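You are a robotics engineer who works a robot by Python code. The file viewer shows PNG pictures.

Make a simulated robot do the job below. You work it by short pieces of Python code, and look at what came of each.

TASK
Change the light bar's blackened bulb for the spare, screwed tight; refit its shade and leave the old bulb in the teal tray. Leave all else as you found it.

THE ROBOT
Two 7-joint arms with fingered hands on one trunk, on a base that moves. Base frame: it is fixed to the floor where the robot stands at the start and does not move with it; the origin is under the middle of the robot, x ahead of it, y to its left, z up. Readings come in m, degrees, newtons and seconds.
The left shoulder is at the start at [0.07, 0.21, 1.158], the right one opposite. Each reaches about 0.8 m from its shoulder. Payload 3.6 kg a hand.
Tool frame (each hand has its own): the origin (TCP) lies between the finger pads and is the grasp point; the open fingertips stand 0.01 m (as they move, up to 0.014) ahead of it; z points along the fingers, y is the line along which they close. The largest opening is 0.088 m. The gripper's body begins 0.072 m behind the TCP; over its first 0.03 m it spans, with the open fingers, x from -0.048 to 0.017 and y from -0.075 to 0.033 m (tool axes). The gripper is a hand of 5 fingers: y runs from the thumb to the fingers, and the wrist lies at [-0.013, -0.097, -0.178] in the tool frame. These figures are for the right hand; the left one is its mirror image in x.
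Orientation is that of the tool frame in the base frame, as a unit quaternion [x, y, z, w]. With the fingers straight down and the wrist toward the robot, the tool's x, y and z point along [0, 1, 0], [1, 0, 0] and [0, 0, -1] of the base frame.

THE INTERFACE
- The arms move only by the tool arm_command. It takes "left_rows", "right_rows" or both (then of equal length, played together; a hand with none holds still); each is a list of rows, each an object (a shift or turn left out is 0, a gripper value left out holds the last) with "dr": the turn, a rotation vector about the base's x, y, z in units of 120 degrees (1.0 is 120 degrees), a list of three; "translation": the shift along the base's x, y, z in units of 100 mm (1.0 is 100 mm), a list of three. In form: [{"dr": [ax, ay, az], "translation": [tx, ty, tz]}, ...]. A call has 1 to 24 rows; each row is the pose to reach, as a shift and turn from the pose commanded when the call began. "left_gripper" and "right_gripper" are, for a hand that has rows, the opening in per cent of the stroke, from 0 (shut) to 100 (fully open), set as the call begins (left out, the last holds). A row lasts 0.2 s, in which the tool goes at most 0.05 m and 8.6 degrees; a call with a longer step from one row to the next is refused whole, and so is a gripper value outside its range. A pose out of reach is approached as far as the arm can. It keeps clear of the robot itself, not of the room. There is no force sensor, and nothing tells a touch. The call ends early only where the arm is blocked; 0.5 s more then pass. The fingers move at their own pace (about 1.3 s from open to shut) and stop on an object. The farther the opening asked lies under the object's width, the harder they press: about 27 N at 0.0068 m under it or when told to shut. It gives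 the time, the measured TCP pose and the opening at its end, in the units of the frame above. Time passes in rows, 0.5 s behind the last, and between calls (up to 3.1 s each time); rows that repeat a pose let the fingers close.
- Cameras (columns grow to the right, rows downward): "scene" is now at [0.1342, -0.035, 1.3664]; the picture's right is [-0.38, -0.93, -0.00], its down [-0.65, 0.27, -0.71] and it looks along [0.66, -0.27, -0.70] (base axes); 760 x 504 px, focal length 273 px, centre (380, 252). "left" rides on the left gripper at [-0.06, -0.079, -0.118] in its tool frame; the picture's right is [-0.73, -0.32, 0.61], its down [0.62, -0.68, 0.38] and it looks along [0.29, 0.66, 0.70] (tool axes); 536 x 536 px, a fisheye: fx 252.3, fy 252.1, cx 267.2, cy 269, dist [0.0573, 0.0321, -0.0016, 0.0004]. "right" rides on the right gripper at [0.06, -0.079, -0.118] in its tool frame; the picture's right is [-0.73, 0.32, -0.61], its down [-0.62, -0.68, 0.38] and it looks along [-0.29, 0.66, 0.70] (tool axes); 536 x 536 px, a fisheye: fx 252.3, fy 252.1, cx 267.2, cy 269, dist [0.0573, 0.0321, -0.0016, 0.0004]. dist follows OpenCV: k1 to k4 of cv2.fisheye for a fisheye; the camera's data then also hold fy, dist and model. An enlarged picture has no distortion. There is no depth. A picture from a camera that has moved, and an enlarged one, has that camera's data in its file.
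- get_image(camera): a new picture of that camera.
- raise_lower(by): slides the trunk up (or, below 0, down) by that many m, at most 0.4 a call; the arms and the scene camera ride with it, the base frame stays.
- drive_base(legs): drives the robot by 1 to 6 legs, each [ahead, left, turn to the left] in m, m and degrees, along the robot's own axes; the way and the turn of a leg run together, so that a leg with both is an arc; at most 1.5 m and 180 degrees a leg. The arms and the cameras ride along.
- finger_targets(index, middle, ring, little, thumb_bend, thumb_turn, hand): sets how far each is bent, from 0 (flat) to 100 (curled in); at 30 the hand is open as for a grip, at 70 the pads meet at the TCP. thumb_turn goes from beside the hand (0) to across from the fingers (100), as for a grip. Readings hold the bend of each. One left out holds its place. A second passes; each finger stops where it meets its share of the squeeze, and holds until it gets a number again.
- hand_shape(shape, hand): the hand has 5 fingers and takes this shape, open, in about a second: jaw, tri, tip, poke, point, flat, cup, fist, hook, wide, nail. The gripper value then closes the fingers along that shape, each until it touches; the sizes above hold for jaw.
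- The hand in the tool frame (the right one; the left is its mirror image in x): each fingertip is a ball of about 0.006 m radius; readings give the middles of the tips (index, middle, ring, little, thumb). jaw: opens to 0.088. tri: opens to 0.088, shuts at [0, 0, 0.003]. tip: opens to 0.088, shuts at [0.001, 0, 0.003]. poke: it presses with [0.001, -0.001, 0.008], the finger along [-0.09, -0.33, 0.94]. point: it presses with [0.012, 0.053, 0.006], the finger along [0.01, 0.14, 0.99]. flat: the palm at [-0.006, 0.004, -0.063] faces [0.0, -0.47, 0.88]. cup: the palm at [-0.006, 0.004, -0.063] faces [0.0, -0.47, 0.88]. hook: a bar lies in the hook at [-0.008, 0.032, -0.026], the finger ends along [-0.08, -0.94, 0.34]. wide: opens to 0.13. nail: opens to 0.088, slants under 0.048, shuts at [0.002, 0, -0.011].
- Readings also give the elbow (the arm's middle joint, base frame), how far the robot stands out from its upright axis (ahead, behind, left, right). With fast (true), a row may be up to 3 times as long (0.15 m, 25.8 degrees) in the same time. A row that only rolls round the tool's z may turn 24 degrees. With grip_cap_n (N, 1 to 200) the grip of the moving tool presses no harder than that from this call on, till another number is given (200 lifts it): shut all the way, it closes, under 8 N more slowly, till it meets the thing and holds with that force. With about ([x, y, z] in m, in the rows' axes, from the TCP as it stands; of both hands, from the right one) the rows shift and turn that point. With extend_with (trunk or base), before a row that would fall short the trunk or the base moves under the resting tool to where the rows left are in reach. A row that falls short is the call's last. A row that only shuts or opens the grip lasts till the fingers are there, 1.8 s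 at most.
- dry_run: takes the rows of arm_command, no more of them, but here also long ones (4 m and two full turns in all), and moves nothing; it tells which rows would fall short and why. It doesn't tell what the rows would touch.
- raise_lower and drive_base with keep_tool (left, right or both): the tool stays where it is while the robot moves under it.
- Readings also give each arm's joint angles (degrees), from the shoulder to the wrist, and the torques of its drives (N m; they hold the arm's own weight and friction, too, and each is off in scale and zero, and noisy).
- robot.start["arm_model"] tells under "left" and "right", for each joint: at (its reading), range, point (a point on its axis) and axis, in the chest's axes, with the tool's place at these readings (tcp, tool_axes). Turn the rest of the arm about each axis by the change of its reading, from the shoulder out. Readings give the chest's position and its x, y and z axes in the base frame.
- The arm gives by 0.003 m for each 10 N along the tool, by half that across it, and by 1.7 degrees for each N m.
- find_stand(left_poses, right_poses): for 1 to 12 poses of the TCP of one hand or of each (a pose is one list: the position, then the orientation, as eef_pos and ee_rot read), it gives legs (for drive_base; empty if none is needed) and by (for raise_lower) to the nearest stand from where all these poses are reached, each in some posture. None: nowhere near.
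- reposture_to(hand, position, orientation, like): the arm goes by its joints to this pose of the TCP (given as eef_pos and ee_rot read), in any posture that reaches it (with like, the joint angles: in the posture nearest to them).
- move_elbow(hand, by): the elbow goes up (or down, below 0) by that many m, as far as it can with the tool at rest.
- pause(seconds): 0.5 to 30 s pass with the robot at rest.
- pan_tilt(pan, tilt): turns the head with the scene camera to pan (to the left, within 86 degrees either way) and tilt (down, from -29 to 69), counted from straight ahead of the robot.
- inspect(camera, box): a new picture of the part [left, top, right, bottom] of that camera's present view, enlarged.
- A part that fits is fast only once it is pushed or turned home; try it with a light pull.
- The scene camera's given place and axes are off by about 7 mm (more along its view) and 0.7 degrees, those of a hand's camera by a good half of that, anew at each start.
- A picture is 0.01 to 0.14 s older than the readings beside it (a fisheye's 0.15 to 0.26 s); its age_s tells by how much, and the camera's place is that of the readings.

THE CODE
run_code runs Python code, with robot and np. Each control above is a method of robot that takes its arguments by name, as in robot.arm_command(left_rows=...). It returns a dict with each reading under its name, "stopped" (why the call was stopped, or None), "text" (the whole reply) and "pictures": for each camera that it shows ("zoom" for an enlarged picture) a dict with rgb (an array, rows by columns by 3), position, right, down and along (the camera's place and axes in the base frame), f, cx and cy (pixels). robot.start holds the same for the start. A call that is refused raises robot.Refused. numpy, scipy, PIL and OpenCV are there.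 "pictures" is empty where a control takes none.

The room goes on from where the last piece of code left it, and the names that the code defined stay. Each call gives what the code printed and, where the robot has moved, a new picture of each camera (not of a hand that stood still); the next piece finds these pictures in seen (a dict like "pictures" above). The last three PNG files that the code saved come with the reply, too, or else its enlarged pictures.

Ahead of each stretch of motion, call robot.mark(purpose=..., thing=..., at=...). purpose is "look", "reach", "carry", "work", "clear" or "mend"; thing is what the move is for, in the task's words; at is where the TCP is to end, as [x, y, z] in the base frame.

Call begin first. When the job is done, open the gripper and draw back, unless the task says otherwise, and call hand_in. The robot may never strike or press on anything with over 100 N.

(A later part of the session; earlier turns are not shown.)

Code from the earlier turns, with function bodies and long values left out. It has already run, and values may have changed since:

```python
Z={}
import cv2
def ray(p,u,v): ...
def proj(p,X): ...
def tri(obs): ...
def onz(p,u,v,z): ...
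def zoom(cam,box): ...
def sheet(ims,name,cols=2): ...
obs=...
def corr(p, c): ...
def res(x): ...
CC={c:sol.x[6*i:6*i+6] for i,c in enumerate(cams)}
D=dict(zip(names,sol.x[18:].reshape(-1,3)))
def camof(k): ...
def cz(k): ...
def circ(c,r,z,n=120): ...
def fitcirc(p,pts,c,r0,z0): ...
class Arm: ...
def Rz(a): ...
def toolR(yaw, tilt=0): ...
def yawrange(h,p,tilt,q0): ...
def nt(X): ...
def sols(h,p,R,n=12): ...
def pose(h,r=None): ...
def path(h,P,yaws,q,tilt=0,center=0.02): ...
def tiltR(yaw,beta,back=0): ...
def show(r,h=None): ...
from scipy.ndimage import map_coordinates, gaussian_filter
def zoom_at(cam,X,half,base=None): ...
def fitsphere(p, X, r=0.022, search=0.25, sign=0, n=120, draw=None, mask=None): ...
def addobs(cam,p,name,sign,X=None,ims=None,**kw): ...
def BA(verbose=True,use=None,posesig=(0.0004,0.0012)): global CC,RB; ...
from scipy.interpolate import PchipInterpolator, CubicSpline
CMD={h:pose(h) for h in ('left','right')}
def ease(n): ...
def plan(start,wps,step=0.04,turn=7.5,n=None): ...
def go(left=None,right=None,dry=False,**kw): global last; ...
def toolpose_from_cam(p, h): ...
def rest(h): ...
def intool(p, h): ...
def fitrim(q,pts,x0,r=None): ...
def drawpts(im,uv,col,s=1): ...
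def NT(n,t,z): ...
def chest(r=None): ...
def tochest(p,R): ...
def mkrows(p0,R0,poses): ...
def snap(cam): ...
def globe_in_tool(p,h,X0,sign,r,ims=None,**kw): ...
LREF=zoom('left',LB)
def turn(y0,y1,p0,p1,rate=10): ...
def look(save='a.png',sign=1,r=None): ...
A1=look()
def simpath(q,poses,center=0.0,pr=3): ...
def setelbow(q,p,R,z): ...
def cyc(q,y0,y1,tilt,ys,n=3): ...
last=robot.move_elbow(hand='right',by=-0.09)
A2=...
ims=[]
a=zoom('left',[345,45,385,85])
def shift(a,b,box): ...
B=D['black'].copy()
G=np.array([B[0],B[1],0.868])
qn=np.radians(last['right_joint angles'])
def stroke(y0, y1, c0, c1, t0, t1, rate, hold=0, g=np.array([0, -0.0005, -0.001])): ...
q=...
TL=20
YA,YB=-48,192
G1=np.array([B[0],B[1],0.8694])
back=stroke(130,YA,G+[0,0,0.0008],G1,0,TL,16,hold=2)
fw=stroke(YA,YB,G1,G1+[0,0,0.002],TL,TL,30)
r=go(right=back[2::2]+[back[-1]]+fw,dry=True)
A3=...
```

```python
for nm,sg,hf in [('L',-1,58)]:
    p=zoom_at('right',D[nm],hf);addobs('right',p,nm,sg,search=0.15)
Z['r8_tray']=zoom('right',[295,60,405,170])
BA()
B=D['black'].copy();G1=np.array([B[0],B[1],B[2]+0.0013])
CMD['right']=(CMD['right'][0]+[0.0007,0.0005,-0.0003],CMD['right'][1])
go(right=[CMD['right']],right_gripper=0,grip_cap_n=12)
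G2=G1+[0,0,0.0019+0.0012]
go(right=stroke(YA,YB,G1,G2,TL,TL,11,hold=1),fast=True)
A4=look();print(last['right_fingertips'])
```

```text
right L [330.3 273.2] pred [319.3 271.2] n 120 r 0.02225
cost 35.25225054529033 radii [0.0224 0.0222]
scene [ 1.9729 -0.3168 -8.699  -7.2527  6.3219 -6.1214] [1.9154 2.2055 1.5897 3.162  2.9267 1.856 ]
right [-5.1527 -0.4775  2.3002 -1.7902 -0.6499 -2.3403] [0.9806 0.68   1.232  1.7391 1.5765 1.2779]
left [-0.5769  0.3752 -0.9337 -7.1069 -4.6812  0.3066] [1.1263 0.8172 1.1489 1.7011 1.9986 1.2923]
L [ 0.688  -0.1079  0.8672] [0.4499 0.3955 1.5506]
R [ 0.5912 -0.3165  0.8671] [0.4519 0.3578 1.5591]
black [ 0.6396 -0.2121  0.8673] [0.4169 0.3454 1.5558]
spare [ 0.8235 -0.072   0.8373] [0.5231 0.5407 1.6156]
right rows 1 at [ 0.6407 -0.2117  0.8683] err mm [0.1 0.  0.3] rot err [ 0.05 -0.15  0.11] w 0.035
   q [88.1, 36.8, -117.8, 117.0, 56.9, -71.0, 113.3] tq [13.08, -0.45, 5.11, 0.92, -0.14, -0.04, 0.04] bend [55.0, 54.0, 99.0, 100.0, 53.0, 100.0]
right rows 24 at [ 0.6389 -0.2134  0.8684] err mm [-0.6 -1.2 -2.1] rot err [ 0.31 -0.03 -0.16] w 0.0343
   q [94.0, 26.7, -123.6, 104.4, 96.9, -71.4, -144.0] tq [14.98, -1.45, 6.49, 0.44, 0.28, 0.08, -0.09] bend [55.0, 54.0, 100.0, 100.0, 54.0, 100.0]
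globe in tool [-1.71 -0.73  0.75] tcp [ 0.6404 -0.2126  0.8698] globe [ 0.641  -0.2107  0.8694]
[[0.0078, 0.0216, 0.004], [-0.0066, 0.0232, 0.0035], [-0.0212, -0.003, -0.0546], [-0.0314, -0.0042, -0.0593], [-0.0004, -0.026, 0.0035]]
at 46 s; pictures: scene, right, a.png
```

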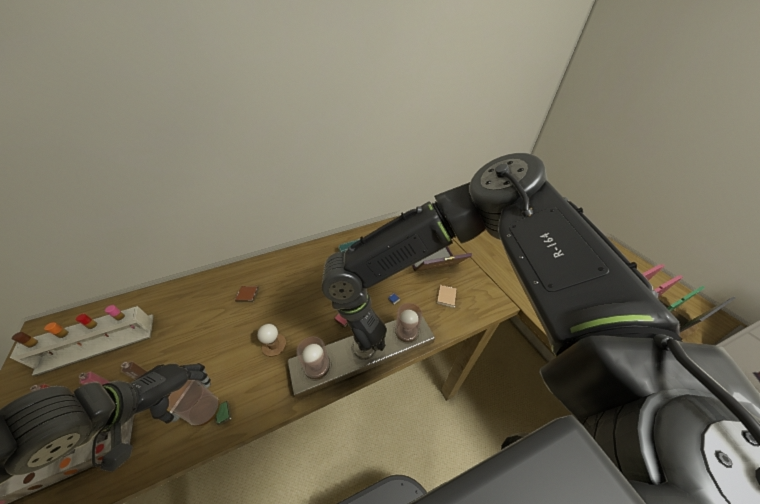

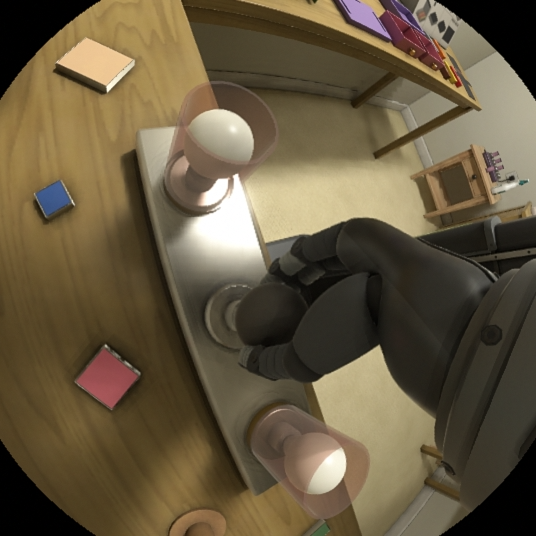

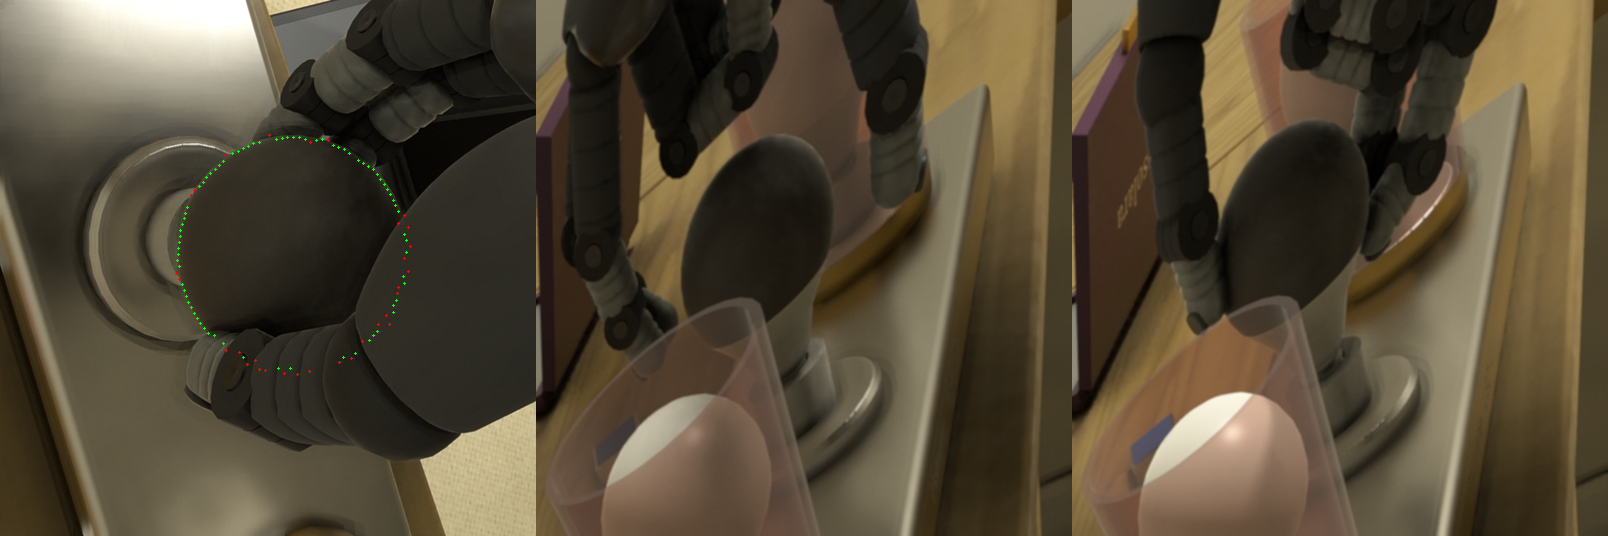

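```python
def lheight(p,sign=1,ims=None,ref=LREF):
    # height of the globe from its top arc in the parked left camera, registered on the left shade's bulb
    q=corr(ref,CC['left']);q=dict(q);q['rgb']=p['rgb']
    g=lambda p:cv2.cvtColor(p['rgb'],cv2.COLOR_RGB2GRAY).astype(np.float32)
    img=gaussian_filter(g(p),1.0)
    def edge(us,v0,v1,sg):
        out=[]
        for u in us:
            pr=np.gradient(img[v0:v1,u])*sg;k=int(np.argmax(pr[1:-1]))+1
            out.append(v0+k+0.5*(pr[k-1]-pr[k+1])/(pr[k-1]-2*pr[k]+pr[k+1]))
        return np.array(out)
    vref=np.median(np.sort(edge(range(160,182),380,410,1))[:12])
    vtop=np.median(np.sort(edge(range(225,262),70,150,-sign))[:14])
    return vtop,vref,vtop-vref
q=corr(LREF,CC['left']);o,d=ray(q,245,135);Xtop=o+d*((B-o)@d);pxmm=(proj(q,Xtop)-proj(q,Xtop+[0,0,0.001]))[0];print(pxmm)
h0=lheight(LREF)
for nm,a in (('40',A1),('160',A2),('160 open',A3),('400',A4)):
    h=lheight(a[1]);print(nm,np.round(h,1),round((h0[2]-h[2])/pxmm[1],2))
for nm,sg,hf in [('R',-1,50),('L',-1,45)]:
    p=zoom_at('right',D[nm],hf);addobs('right',p,nm,sg,search=0.15)
BA()
p0,R0=CMD['right']
go(right=[(p0+[0,0,z],R0) for z in (0.002,0.004)])
A5=look();h=lheight(A5[1]);print(np.round(h,1),round((h0[2]-h[2])/pxmm[1],2))
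```

```text
[0.9729 4.4391]
40 [ 134.2  391.9 -257.7] 0.29
160 [ 130.5  392.8 -262.3] 1.32
160 open [ 129.5  391.5 -262. ] 1.25
400 [ 120.7  391.9 -271.2] 3.31
right R [274.2 314.1] pred [291.  304.9] n 104 r 0.02277
right L [251.6 235.4] pred [244.5 229.6] n 116 r 0.02232
cost 51.873366401756385 radii [0.0224 0.0222]
scene [ 1.8892 -1.1915 -9.7117 -6.5576  6.1223 -6.3134] [1.9007 2.182  1.4979 3.1811 2.9489 1.8602]
right [-4.1565 -1.1464  1.2471 -1.3755 -0.2412 -2.1578] [0.7807 0.5216 1.125  1.6472 1.5698 1.2659]
left [-1.7182 -0.1689 -1.8006 -7.0747 -4.8082 -0.0712] [0.9801 0.6967 0.9978 1.68   2.0074 1.245 ]
L [ 0.6883 -0.1079  0.8687] [0.3147 0.3516 1.2891]
R [ 0.5917 -0.3166  0.8686] [0.292  0.3012 1.2948]
black [ 0.6399 -0.2122  0.8688] [0.2546 0.2909 1.2967]
spare [ 0.8238 -0.072   0.8389] [0.4208 0.5009 1.3487]
right rows 2 at [ 0.6397 -0.2133  0.8711] err mm [ 0.2 -1.1 -3.4] rot err [ 0.19  0.04 -0.01] w 0.0327
   q [94.2, 26.7, -123.5, 104.5, 97.0, -71.7, -144.1] tq [17.43, -0.67, 7.53, 0.51, 0.39, -0.08, 0.05] bend [54.0, 53.0, 100.0, 100.0, 53.0, 100.0]
globe in tool [-1.83 -0.22 -0.55] tcp [ 0.6407 -0.213   0.871 ] globe [ 0.6403 -0.2112  0.8716]
[ 119.8  391.6 -271.8] 3.45
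at 47 s; pictures: scene, a.png
```

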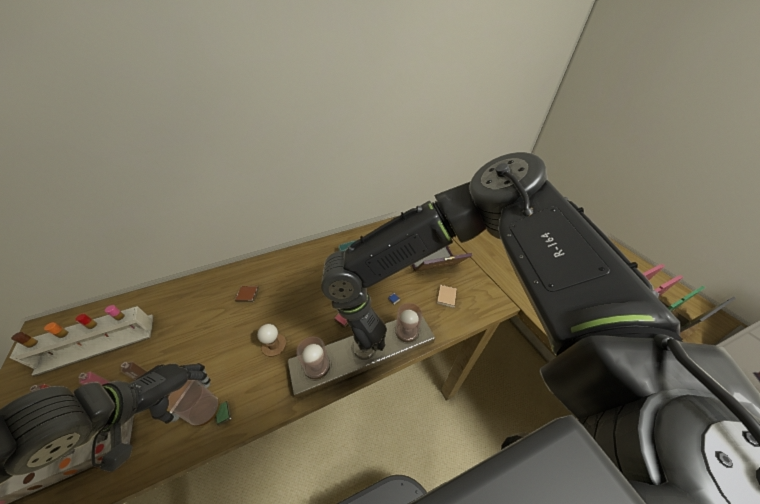

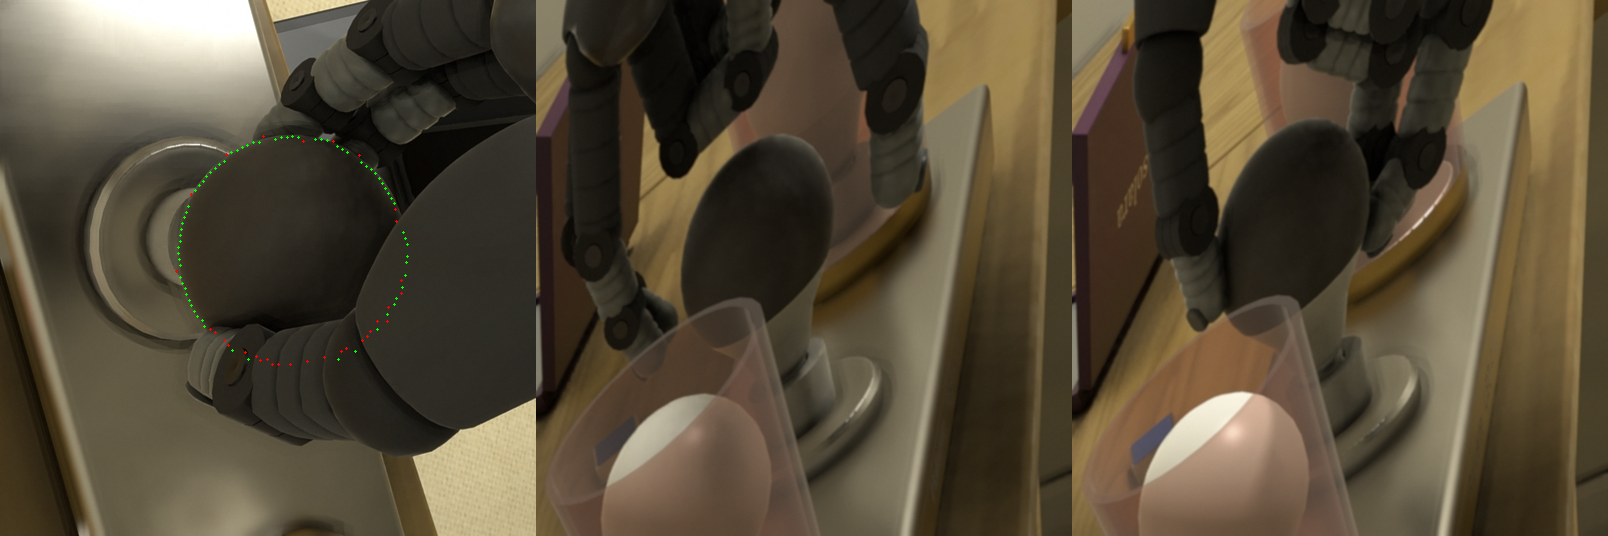

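```python
B=D['black'].copy();ZB=0.8682
def C(h): return np.array([B[0],B[1],ZB+h])
tot=400
back=stroke(YB,YA,C(0.0033),C(0.0033),TL,TL,18,hold=2)
go(right=back,right_gripper=75,fast=True)
A=look();h=lheight(A[1]);print('open',round((h0[2]-h[2])/pxmm[1],2))
go(right=[CMD['right']],right_gripper=0,grip_cap_n=12)
go(right=stroke(YA,YB,C(0.0033),C(0.0053+0.0025),TL,TL,11,hold=1),fast=True)
A6=look();h=lheight(A6[1]);print('turned',round((h0[2]-h[2])/pxmm[1],2));tot+=240
```

```text
right rows 18 at [ 0.639  -0.2117  0.8704] err mm [-1.   0.6  0. ] rot err [0.08 0.1  0.14] w 0.0689
   q [87.5, 37.6, -116.5, 117.3, 57.2, -72.0, 112.4] tq [12.28, -0.65, 5.17, 0.39, -0.13, -0.1, 0.1] bend [39.0, 40.0, 95.0, 96.0, 38.0, 99.0]
globe in tool [-0.19 -1.07 -0.88] tcp [ 0.6402 -0.2109  0.8724] globe [ 0.6396 -0.2105  0.8736]
open 3.08
right rows 1 at [ 0.6392 -0.2112  0.87  ] err mm [-0.8  1.1 -0.4] rot err [0.08 0.08 0.24] w 0.0383
   q [87.5, 37.5, -116.5, 117.2, 57.1, -71.9, 112.3] tq [12.49, -0.27, 5.17, 0.41, -0.21, -0.02, -0.01] bend [54.0, 54.0, 97.0, 98.0, 52.0, 100.0]
right rows 24 at [ 0.6399 -0.2124  0.8717] err mm [ 0.1 -0.1 -3.2] rot err [0.11 0.36 0.22] w 0.0365
   q [93.0, 26.7, -122.7, 103.8, 96.4, -72.5, -144.4] tq [16.18, -0.53, 5.81, -0.5, -0.13, -0.46, 0.03] bend [53.0, 53.0, 100.0, 100.0, 55.0, 100.0]
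globe in tool [-0.84  1.08  1.11] tcp [ 0.6411 -0.213   0.8737] globe [ 0.6403 -0.2123  0.8723]
turned 5.21
at 58 s; pictures: scene, right, a.png
```

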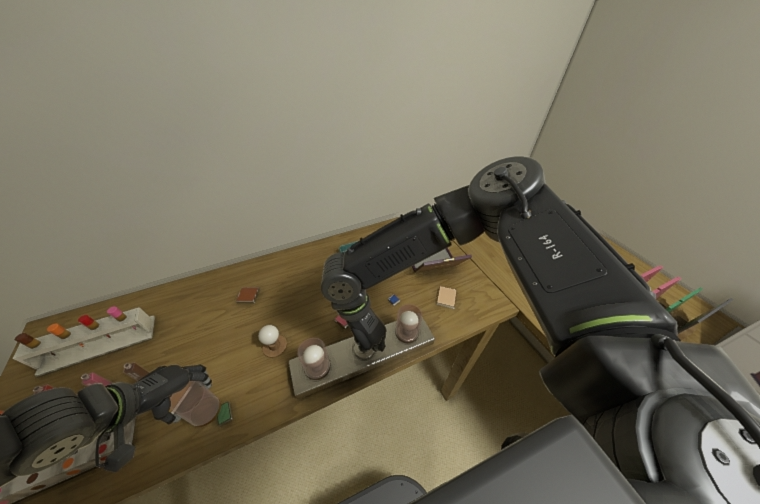

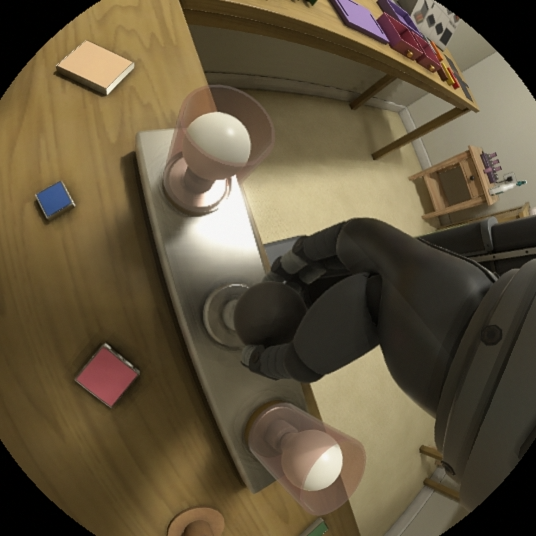

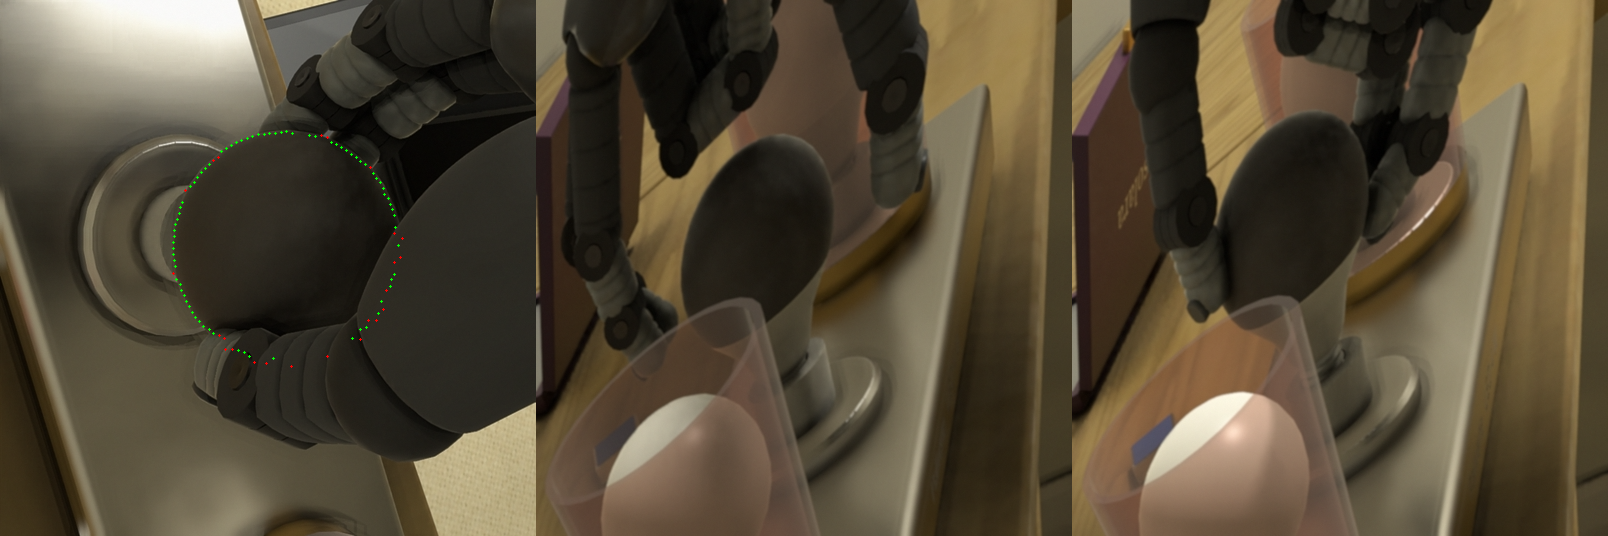

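```python
def hgt(A,sign=1):
    h=lheight(A[1],sign);return round((h0[2]-h[2])/pxmm[1],2)
go(right=stroke(YB,YA,C(0.0052),C(0.0052),TL,TL,18,hold=2),right_gripper=75,fast=True)
A=look();print('open',hgt(A))
go(right=[CMD['right']],right_gripper=0,grip_cap_n=12)
go(right=stroke(YA,YB,C(0.0052),C(0.0071+0.003),TL,TL,11,hold=1),fast=True)
A7=look();print('turned',hgt(A7));tot+=240
```

```text
right rows 18 at [ 0.6392 -0.213   0.8724] err mm [-0.8 -0.7  0.1] rot err [ 0.17  0.18 -0.08] w 0.0664
   q [86.5, 37.2, -116.9, 116.4, 56.4, -71.3, 112.8] tq [12.13, -0.61, 5.14, 0.35, -0.16, -0.1, 0.06] bend [40.0, 40.0, 95.0, 96.0, 40.0, 99.0]
globe in tool [-0.   -0.36 -0.59] tcp [ 0.6398 -0.2124  0.8728] globe [ 0.6397 -0.2123  0.8734]
open 4.9
right rows 1 at [ 0.6391 -0.2131  0.8721] err mm [-0.9 -0.8 -0.2] rot err [ 0.02  0.24 -0.05] w 0.0362
   q [86.5, 37.2, -116.9, 116.4, 56.4, -71.3, 112.7] tq [12.91, -0.4, 5.06, 0.96, -0.12, 0.03, 0.05] bend [53.0, 54.0, 97.0, 98.0, 53.0, 100.0]
right rows 24 at [ 0.6396 -0.2115  0.8751] err mm [-0.2  0.8 -2.1] rot err [ 0.17  0.37 -0.09] w 0.036
   q [92.7, 26.1, -123.6, 103.2, 96.3, -71.3, -144.3] tq [16.2, -0.32, 6.51, -1.24, -0.24, -0.37, 0.02] bend [53.0, 53.0, 100.0, 100.0, 55.0, 100.0]
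globe in tool [-0.37  0.9   1.03] tcp [ 0.6405 -0.2121  0.8753] globe [ 0.6399 -0.2118  0.874 ]
turned 7.16
at 69 s; pictures: scene, a.png
```

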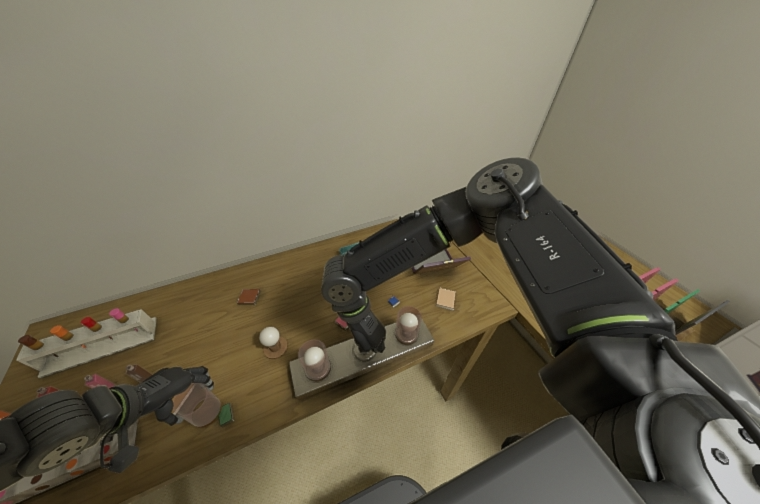

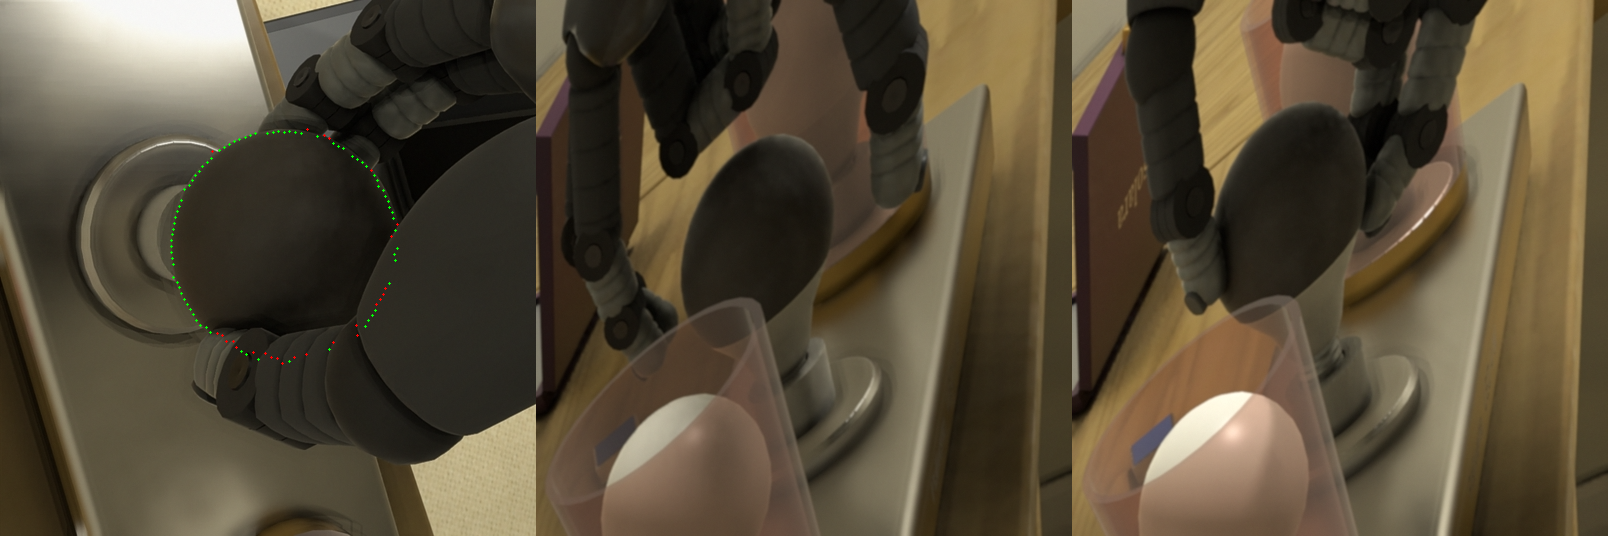

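```python
go(right=stroke(YB,YA,C(0.0071),C(0.0071),TL,TL,18,hold=2),right_gripper=75,fast=True)
A=look();print('open',hgt(A))
go(right=[CMD['right']],right_gripper=0,grip_cap_n=12)
go(right=stroke(YA,YB,C(0.0071),C(0.009+0.003),TL,TL,11,hold=1),fast=True)
A8=look();print('turned',hgt(A8));tot+=240
show(last,'left')
```

```text
right rows 18 at [ 0.6398 -0.213   0.8744] err mm [-0.2 -0.7  0.2] rot err [ 0.1   0.03 -0.09] w 0.0674
   q [84.2, 37.7, -115.1, 115.7, 55.0, -72.1, 111.7] tq [12.08, 0.27, 4.77, 0.97, -0.26, 0.0, 0.05] bend [40.0, 40.0, 95.0, 96.0, 40.0, 99.0]
globe in tool [ 0.04 -1.66  0.08] tcp [ 0.6421 -0.2125  0.874 ] globe [ 0.641  -0.2113  0.8744]
open 6.88
right rows 1 at [ 0.6398 -0.2133  0.874 ] err mm [-0.2 -1.  -0.2] rot err [-0.07  0.16  0.16] w 0.0369
   q [84.2, 37.7, -115.2, 115.8, 54.9, -72.0, 111.6] tq [12.18, -0.64, 5.37, 1.44, -0.15, 0.09, 0.11] bend [55.0, 55.0, 96.0, 98.0, 52.0, 100.0]
right rows 24 at [ 0.6388 -0.2125  0.8799] err mm [-1.  -0.2  0.8] rot err [-0.06  0.09 -0.05] w 0.0346
   q [91.6, 26.6, -122.3, 103.3, 95.0, -72.4, -143.8] tq [13.44, -0.91, 5.02, -0.58, 0.01, -0.06, 0.03] bend [55.0, 56.0, 100.0, 100.0, 52.0, 100.0]
globe in tool [ 0.5  -2.39 -0.57] tcp [ 0.641  -0.2126  0.8793] globe [ 0.6431 -0.2126  0.8806]
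turned 11.09
stopped None clock 80.8 base [0.306, 0.0735, -25.1] chest [0.31, 0.072, 1.241]
left [0.7866, 0.1047, 0.8748] [0.985, 0.174, -0.001, 0.0] w 0.0494 bend [47.0, 47.0, 100.0, 100.0, 48.0, 100.0]
   q [82.5, 70.9, -119.5, 118.3, 54.6, -23.6, 19.8] tq [11.85, 1.17, 3.75, 1.52, -0.04, 0.35, -0.01] elbow [0.6893, 0.4356, 1.2088]
at 81 s; pictures: scene, right, a.png
```

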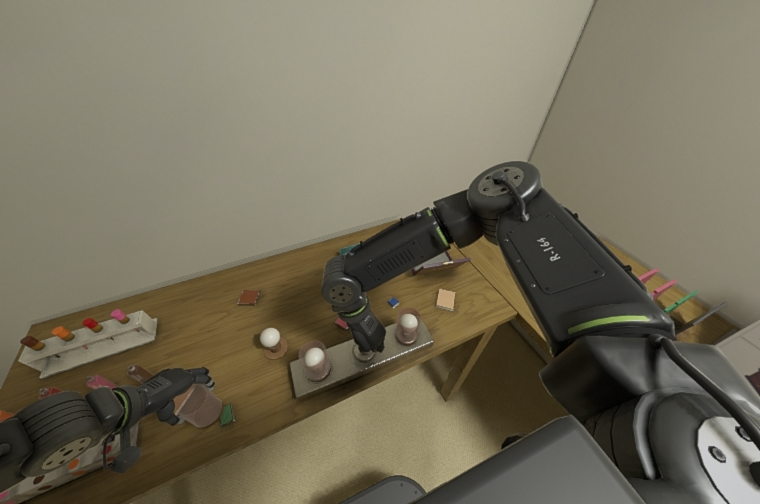

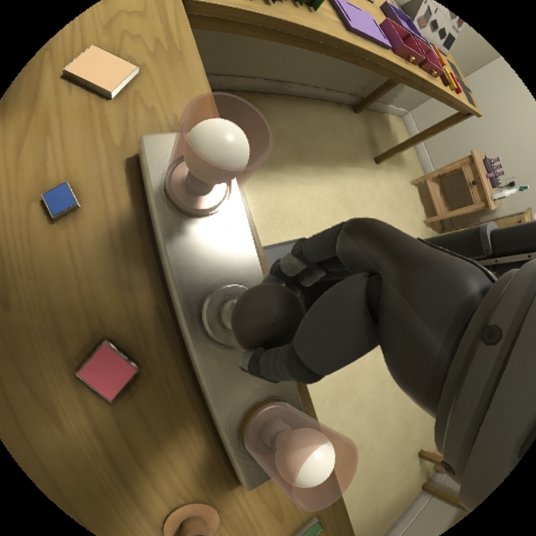

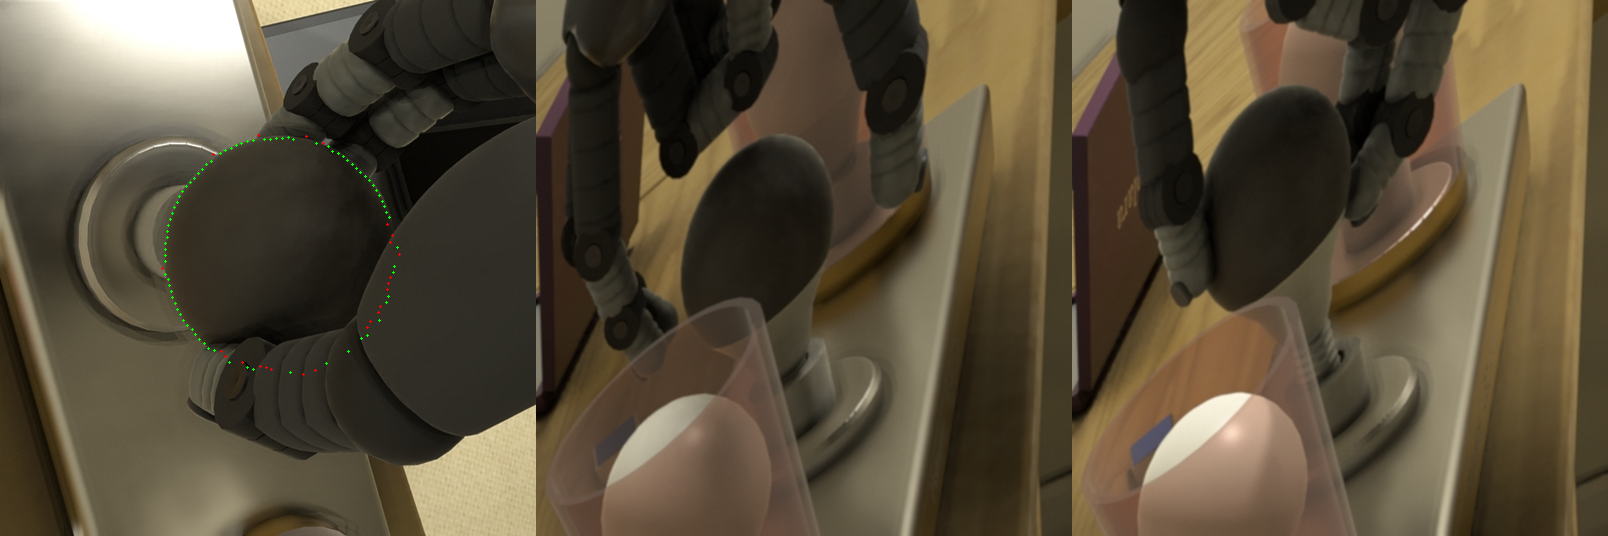

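```python
for n in ['t_fl','t_bl','t_br','t_fr','pk_b','bl_b','bl_l','bl_r','bar_fr','bar_bl']:
    X,e=tri([(corr(Z[z],CC[c]),u,v) for c,z,u,v in obs[n]]);D[n]=X;print(n,X,nt(X),e)
sp=D['spare']
print('stand base',fitcirc(cz('s_sp'),[(238,243),(306,284),(394,215),(350,181)],sp,.025,.79))
print('stand base',fitcirc(cz('l_L'),[(79,212),(130,256),(200,195),(165,150)],sp,.025,.79))
print('socket top s',fitcirc(cz('s_mid'),[(322,272),(398,274),(360,297)],B,.012,.84))
print('seat bottom s',fitcirc(cz('s_mid'),[(275,328),(447,330),(360,382)],B,.025,.82))
TC=sum(D[n] for n in ['t_fl','t_bl','t_br','t_fr'])/4;print(TC,nt(TC))
ims=[]
for k in ('s_tray','r_tray','l_tray','r8_tray'):
    q=cz(k);im=q['rgb'].copy()
    for z,col in ((None,(0,255,0)),(0.780,(255,0,0))):
        c=np.array([D[n] for n in ['t_fl','t_bl','t_br','t_fr','t_fl']])
        if z: c[:,2]=z
        for a,b in zip(c[:-1],c[1:]): drawpts(im,proj(q,np.linspace(a,b,25)),col)
    ims.append(im)
sheet(ims,'a.png')
```

```text
t_fl [ 0.8597 -0.3681  0.8105] [ 0.265  -0.0484  0.8105] [1.1, 0.4, 1.3]
t_bl [ 0.9501 -0.4067  0.8106] [ 0.3633 -0.0452  0.8106] [1.8, 1.1, 0.8]
t_br [ 0.9025 -0.5213  0.8099] [ 0.3686 -0.1691  0.8099] [2.3, 1.8, 0.7]
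t_fr [ 0.8132 -0.4832  0.8097] [ 0.2715 -0.1724  0.8097] [1.6, 0.9, 0.9]
pk_b [ 0.7711 -0.2608  0.7883] [0.1394 0.0114 0.7883] [0.8, 0.8, 0.3]
bl_b [ 0.7015 -0.3968  0.7895] [ 0.1338 -0.1413  0.7895] [0.5, 0.4, 0.2]
bl_l [ 0.707  -0.375   0.7865] [ 0.1295 -0.1192  0.7865] [0.7, 1.0, 0.4]
bl_r [ 0.6788 -0.3948  0.789 ] [ 0.1124 -0.1491  0.789 ] [1.2, 1.3, 0.4]
bar_fr [ 0.5318 -0.3515  0.8071] [-0.0391 -0.1719  0.8071] [1.0, 1.0]
bar_bl [ 0.7486 -0.0713  0.8101] [0.0389 0.1736 0.8101] [0.9, 0.9]
stand base (array([0.0299, 0.7845]), np.float64(0.0009233250797422189))
stand base (array([0.0299, 0.7841]), np.float64(0.00026530276304072634))
socket top s (array([0.0125, 0.8324]), np.float64(0.0006585790703208527))
seat bottom s (array([0.0288, 0.81  ]), np.float64(0.0007268900333325806))
[ 0.8814 -0.4448  0.8102] [ 0.3171 -0.1088  0.8102]
at 81 s; pictures: a.png
```

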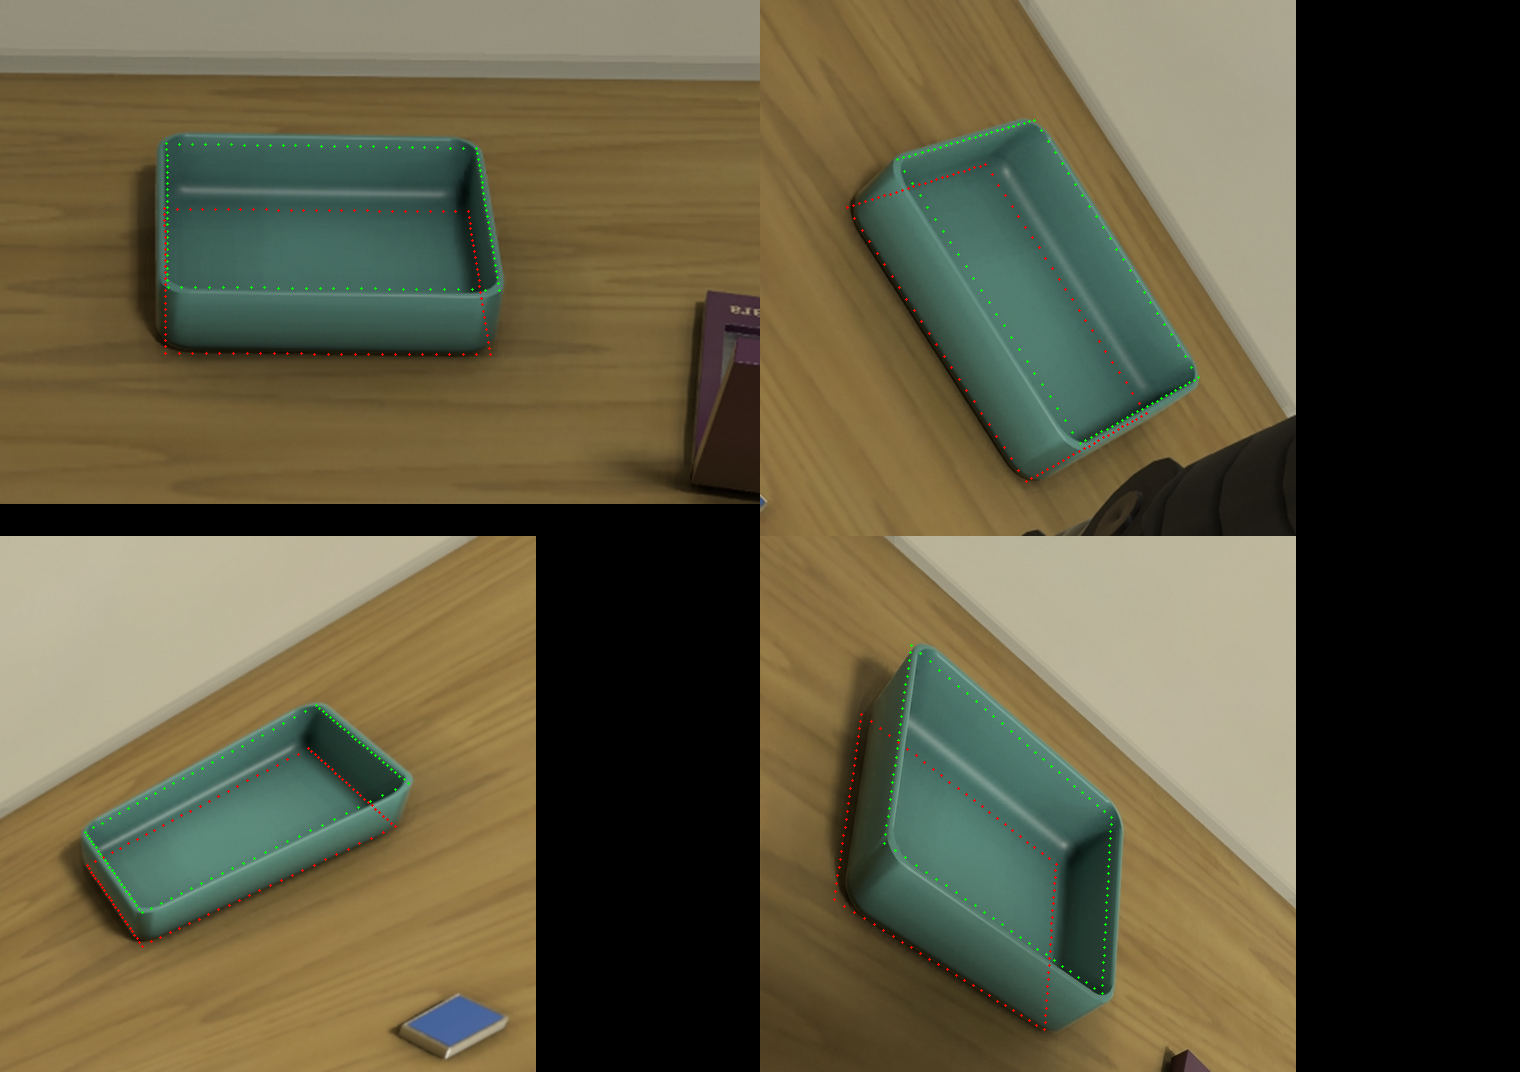

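```python
def plan2(keys,step=0.035,turn=13,g=np.zeros(3),nmax=24):
    # keys: (centre, yaw, lean back, lean sideways)
    K=np.array([np.r_[k[0],k[1:]] for k in keys])
    seg=[max(np.linalg.norm(K[i+1,:3]-K[i,:3])/step,np.linalg.norm(K[i+1,3:]-K[i,3:])/turn,1e-3) for i in range(len(K)-1)]
    T=np.r_[0,np.cumsum(seg)];f=PchipInterpolator(T,K)
    n=min(nmax,int(np.ceil(T[-1]+2)))
    out=[]
    for s in ease(n):
        k=f(s*T[-1]);R=tiltR(k[3],k[5],k[4]);out.append((k[:3]-R@g,R))
    return out
gt=np.array([0,-0.0005,-0.001])
c0=CMD['right'][0]+CMD['right'][1]@gt
LAY=NT(0.310,-0.100,0.85)
keys=[(c0,192,20,0),(c0+[0,0,0.012],192,20,0),(c0+[0,0,0.04],180,20,0),(NT(0.06,-0.02,0.95),95,20,5),(NT(0.18,-0.06,0.93),35,10,25),(NT(0.29,-0.095,0.885),20,2,42),(LAY,20,0,45)]
keys[1]=(c0+[0,0,0.014],191,20,0)
ps=plan2(keys,g=gt)
print(len(ps),last['chest position'])
print(np.array([np.r_[nt(p),np.degrees(np.arctan2(R[1,1],R[0,1]))] for p,R in ps]).round(3))
q=simpath(np.radians(last['right_joint angles']),ps+[(NT(0.308,-0.1,0.81),ps[-1][1])],pr=2)
r=go(right=ps[1::2]+[ps[-1],(NT(0.305,-0.1,0.81),ps[-1][1])],dry=True)
```

```text
20 [0.31, 0.072, 1.241]
[[  -0.      -0.       0.888 -168.431]
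 [  -0.      -0.       0.913 -175.823]
 [   0.001   -0.       0.925  171.015]
 [   0.005   -0.002    0.933  158.342]
 [   0.012   -0.004    0.939  145.645]
 [   0.022   -0.007    0.943  132.976]
 [   0.034   -0.011    0.946  120.388]
 [   0.046   -0.015    0.948  107.933]
 [   0.059   -0.02     0.949   95.664]
 [   0.075   -0.025    0.948   82.793]
 [   0.097   -0.032    0.945   69.108]
 [   0.122   -0.041    0.941   55.879]
 [   0.149   -0.05     0.936   44.384]
 [   0.177   -0.059    0.93    35.897]
 [   0.206   -0.068    0.923   29.939]
 [   0.239   -0.079    0.912   24.66 ]
 [   0.271   -0.089    0.898   21.031]
 [   0.295   -0.096    0.88    20.   ]
 [   0.307   -0.099    0.858   20.   ]
 [   0.311   -0.1      0.849   20.   ]]
-168 True [  92.   27. -122.  103.   96.  -73. -144.] dq 1.0 elbow z -0.003
171 True [  96.   30. -118.  105.  103.  -74. -128.] dq 10.0 elbow z 0.015
146 True [  96.   33. -117.  103.  108.  -70. -109.] dq 9.0 elbow z 0.018
120 True [  97.   36. -116.  100.  110.  -64.  -92.] dq 9.0 elbow z 0.02
96 True [  98.   38. -117.   98.  109.  -56.  -73.] dq 10.0 elbow z 0.022
69 True [  98.   40. -120.   96.  103.  -45.  -51.] dq 12.0 elbow z 0.024
44 True [ 100.   38. -126.   94.   83.  -31.  -17.] dq 18.0 elbow z 0.028
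30 True [  95.   35. -126.   86.   57.  -29.   12.] dq 12.0 elbow z 0.008
21 True [  84.   29. -119.   69.   36.  -30.   27.] dq 9.0 elbow z -0.041
20 True [  74.   22. -114.   50.   21.  -22.   33.] dq 9.0 elbow z -0.092
20 True [  66.   15. -111.   33.   14.  -15.   37.] dq 13.0 elbow z -0.134
every row is in reach
at 81 s; pictures: scene
```

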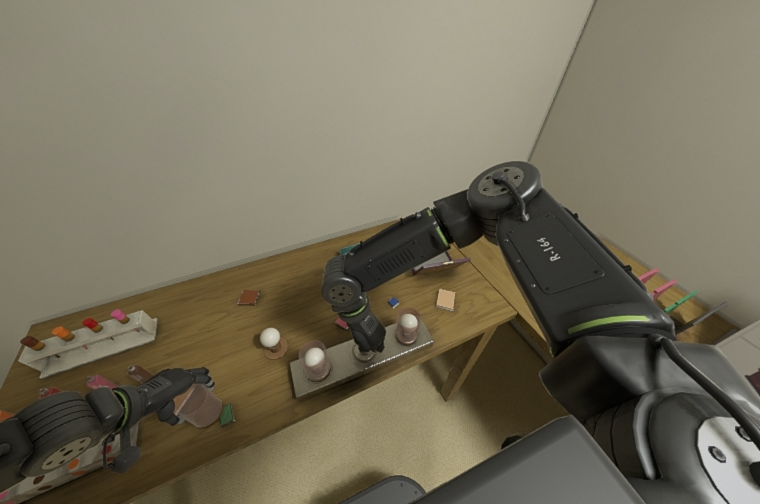

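```python
p0,R0=CMD['right']
ps2=[(p0+[0,0,0.003],R0),(p0+[0,0,0.009],R0),(p0+[0,0,0.019],R0)]+ps[1:]
robot.mark(purpose='carry',thing='the old bulb to the teal tray',at=[float(x) for x in NT(0.305,-0.1,0.812)])
go(right=ps2,fast=True)
Z['r9']=zoom('right',[150,180,370,400])
Z['s9']=zoom('scene',[320,215,410,295])
Z['l9']=zoom('left',[195,60,295,160])
sheet([Z['r9']['rgb'],Z['l9']['rgb'],Z['s9']['rgb']],'a.png',3)
```

```text
right rows 22 at [ 0.8789 -0.4351  0.8489] err mm [-0.5 -0.7 -0.4] rot err [ 0.14  0.1  -0.01] w 0.0346
   q [70.8, 21.5, -109.3, 47.6, 18.8, -22.1, 30.7] tq [16.49, 0.95, 3.94, -1.02, -0.23, -0.01, 0.11] bend [55.0, 56.0, 100.0, 100.0, 55.0, 100.0]
at 86 s; pictures: scene, right
```

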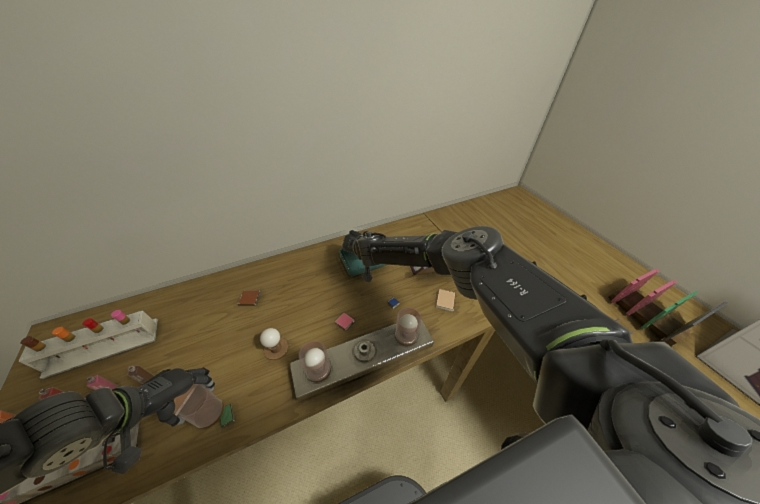

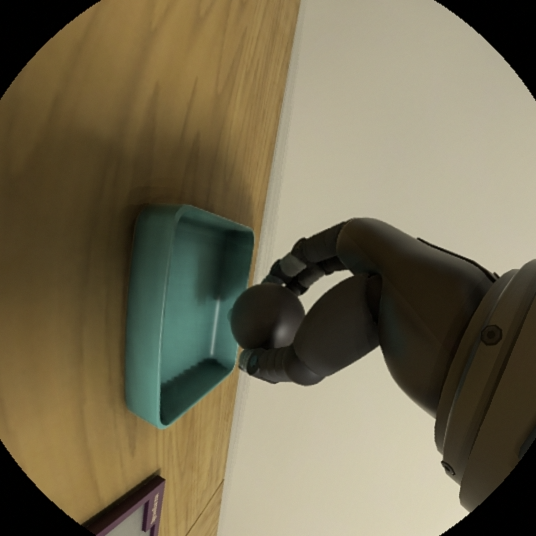

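View /workdir/runs/start0/a.png

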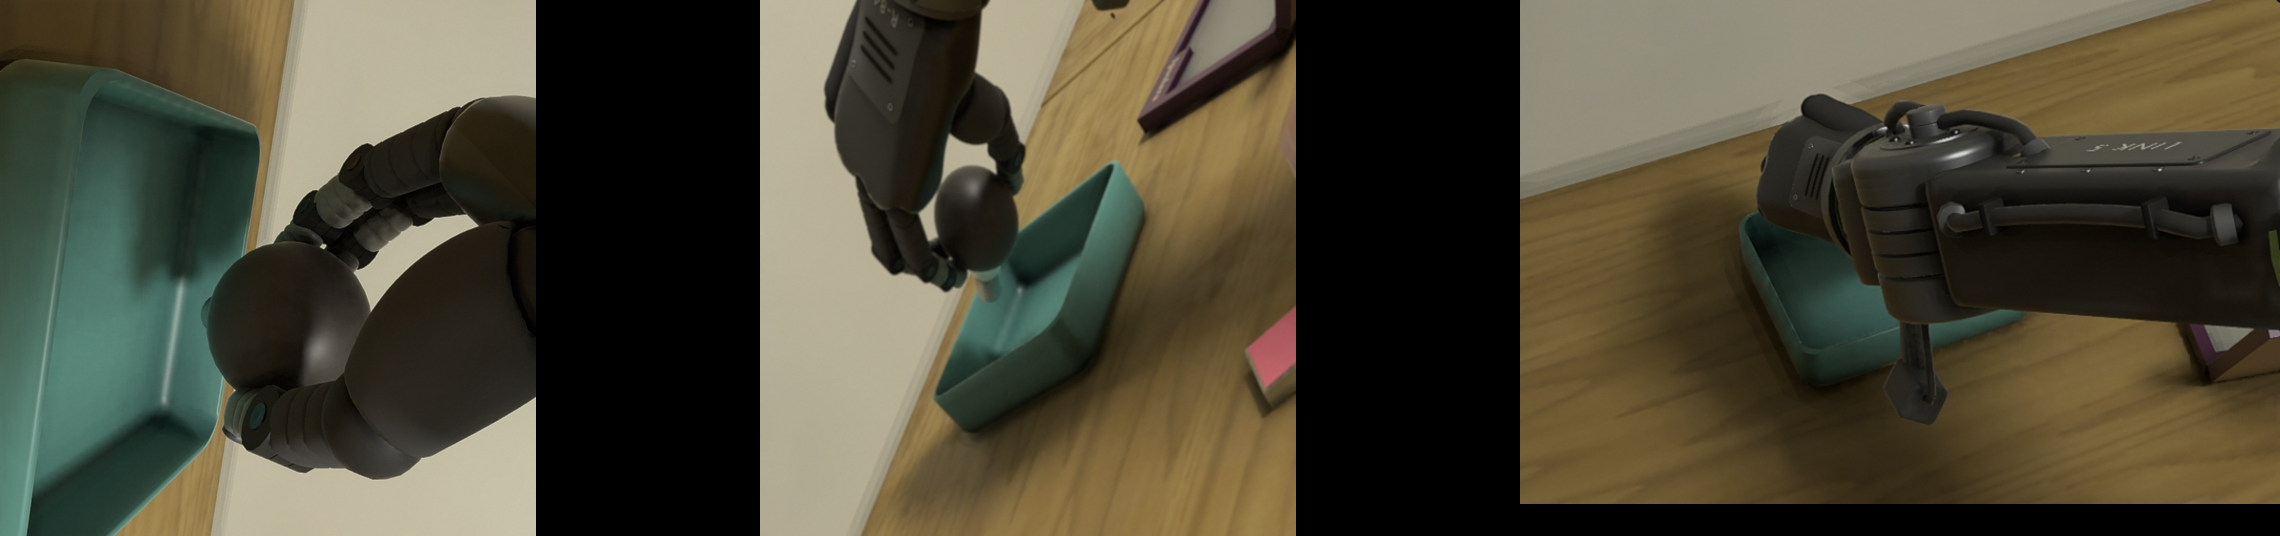

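```python
q=corr(Z['r9'],CC['right']);im=q['rgb'].copy()
c=np.array([D[n] for n in ['t_fl','t_bl','t_br','t_fr','t_fl']])
for a,b in zip(c[:-1],c[1:]): drawpts(im,proj(q,np.linspace(a,b,25)),(0,255,0))
Z['s_sock']=zoom('scene',[340,330,390,370]);Z['l_sock']=zoom('left',[345,45,385,85]);Z['l_tray2']=zoom('left',[205,75,275,145])
sheet([im,Z['l_tray2']['rgb'],Z['s_sock']['rgb'],Z['l_sock']['rgb']],'b.png',2)
```

```text
at 86 s; pictures: b.png
```

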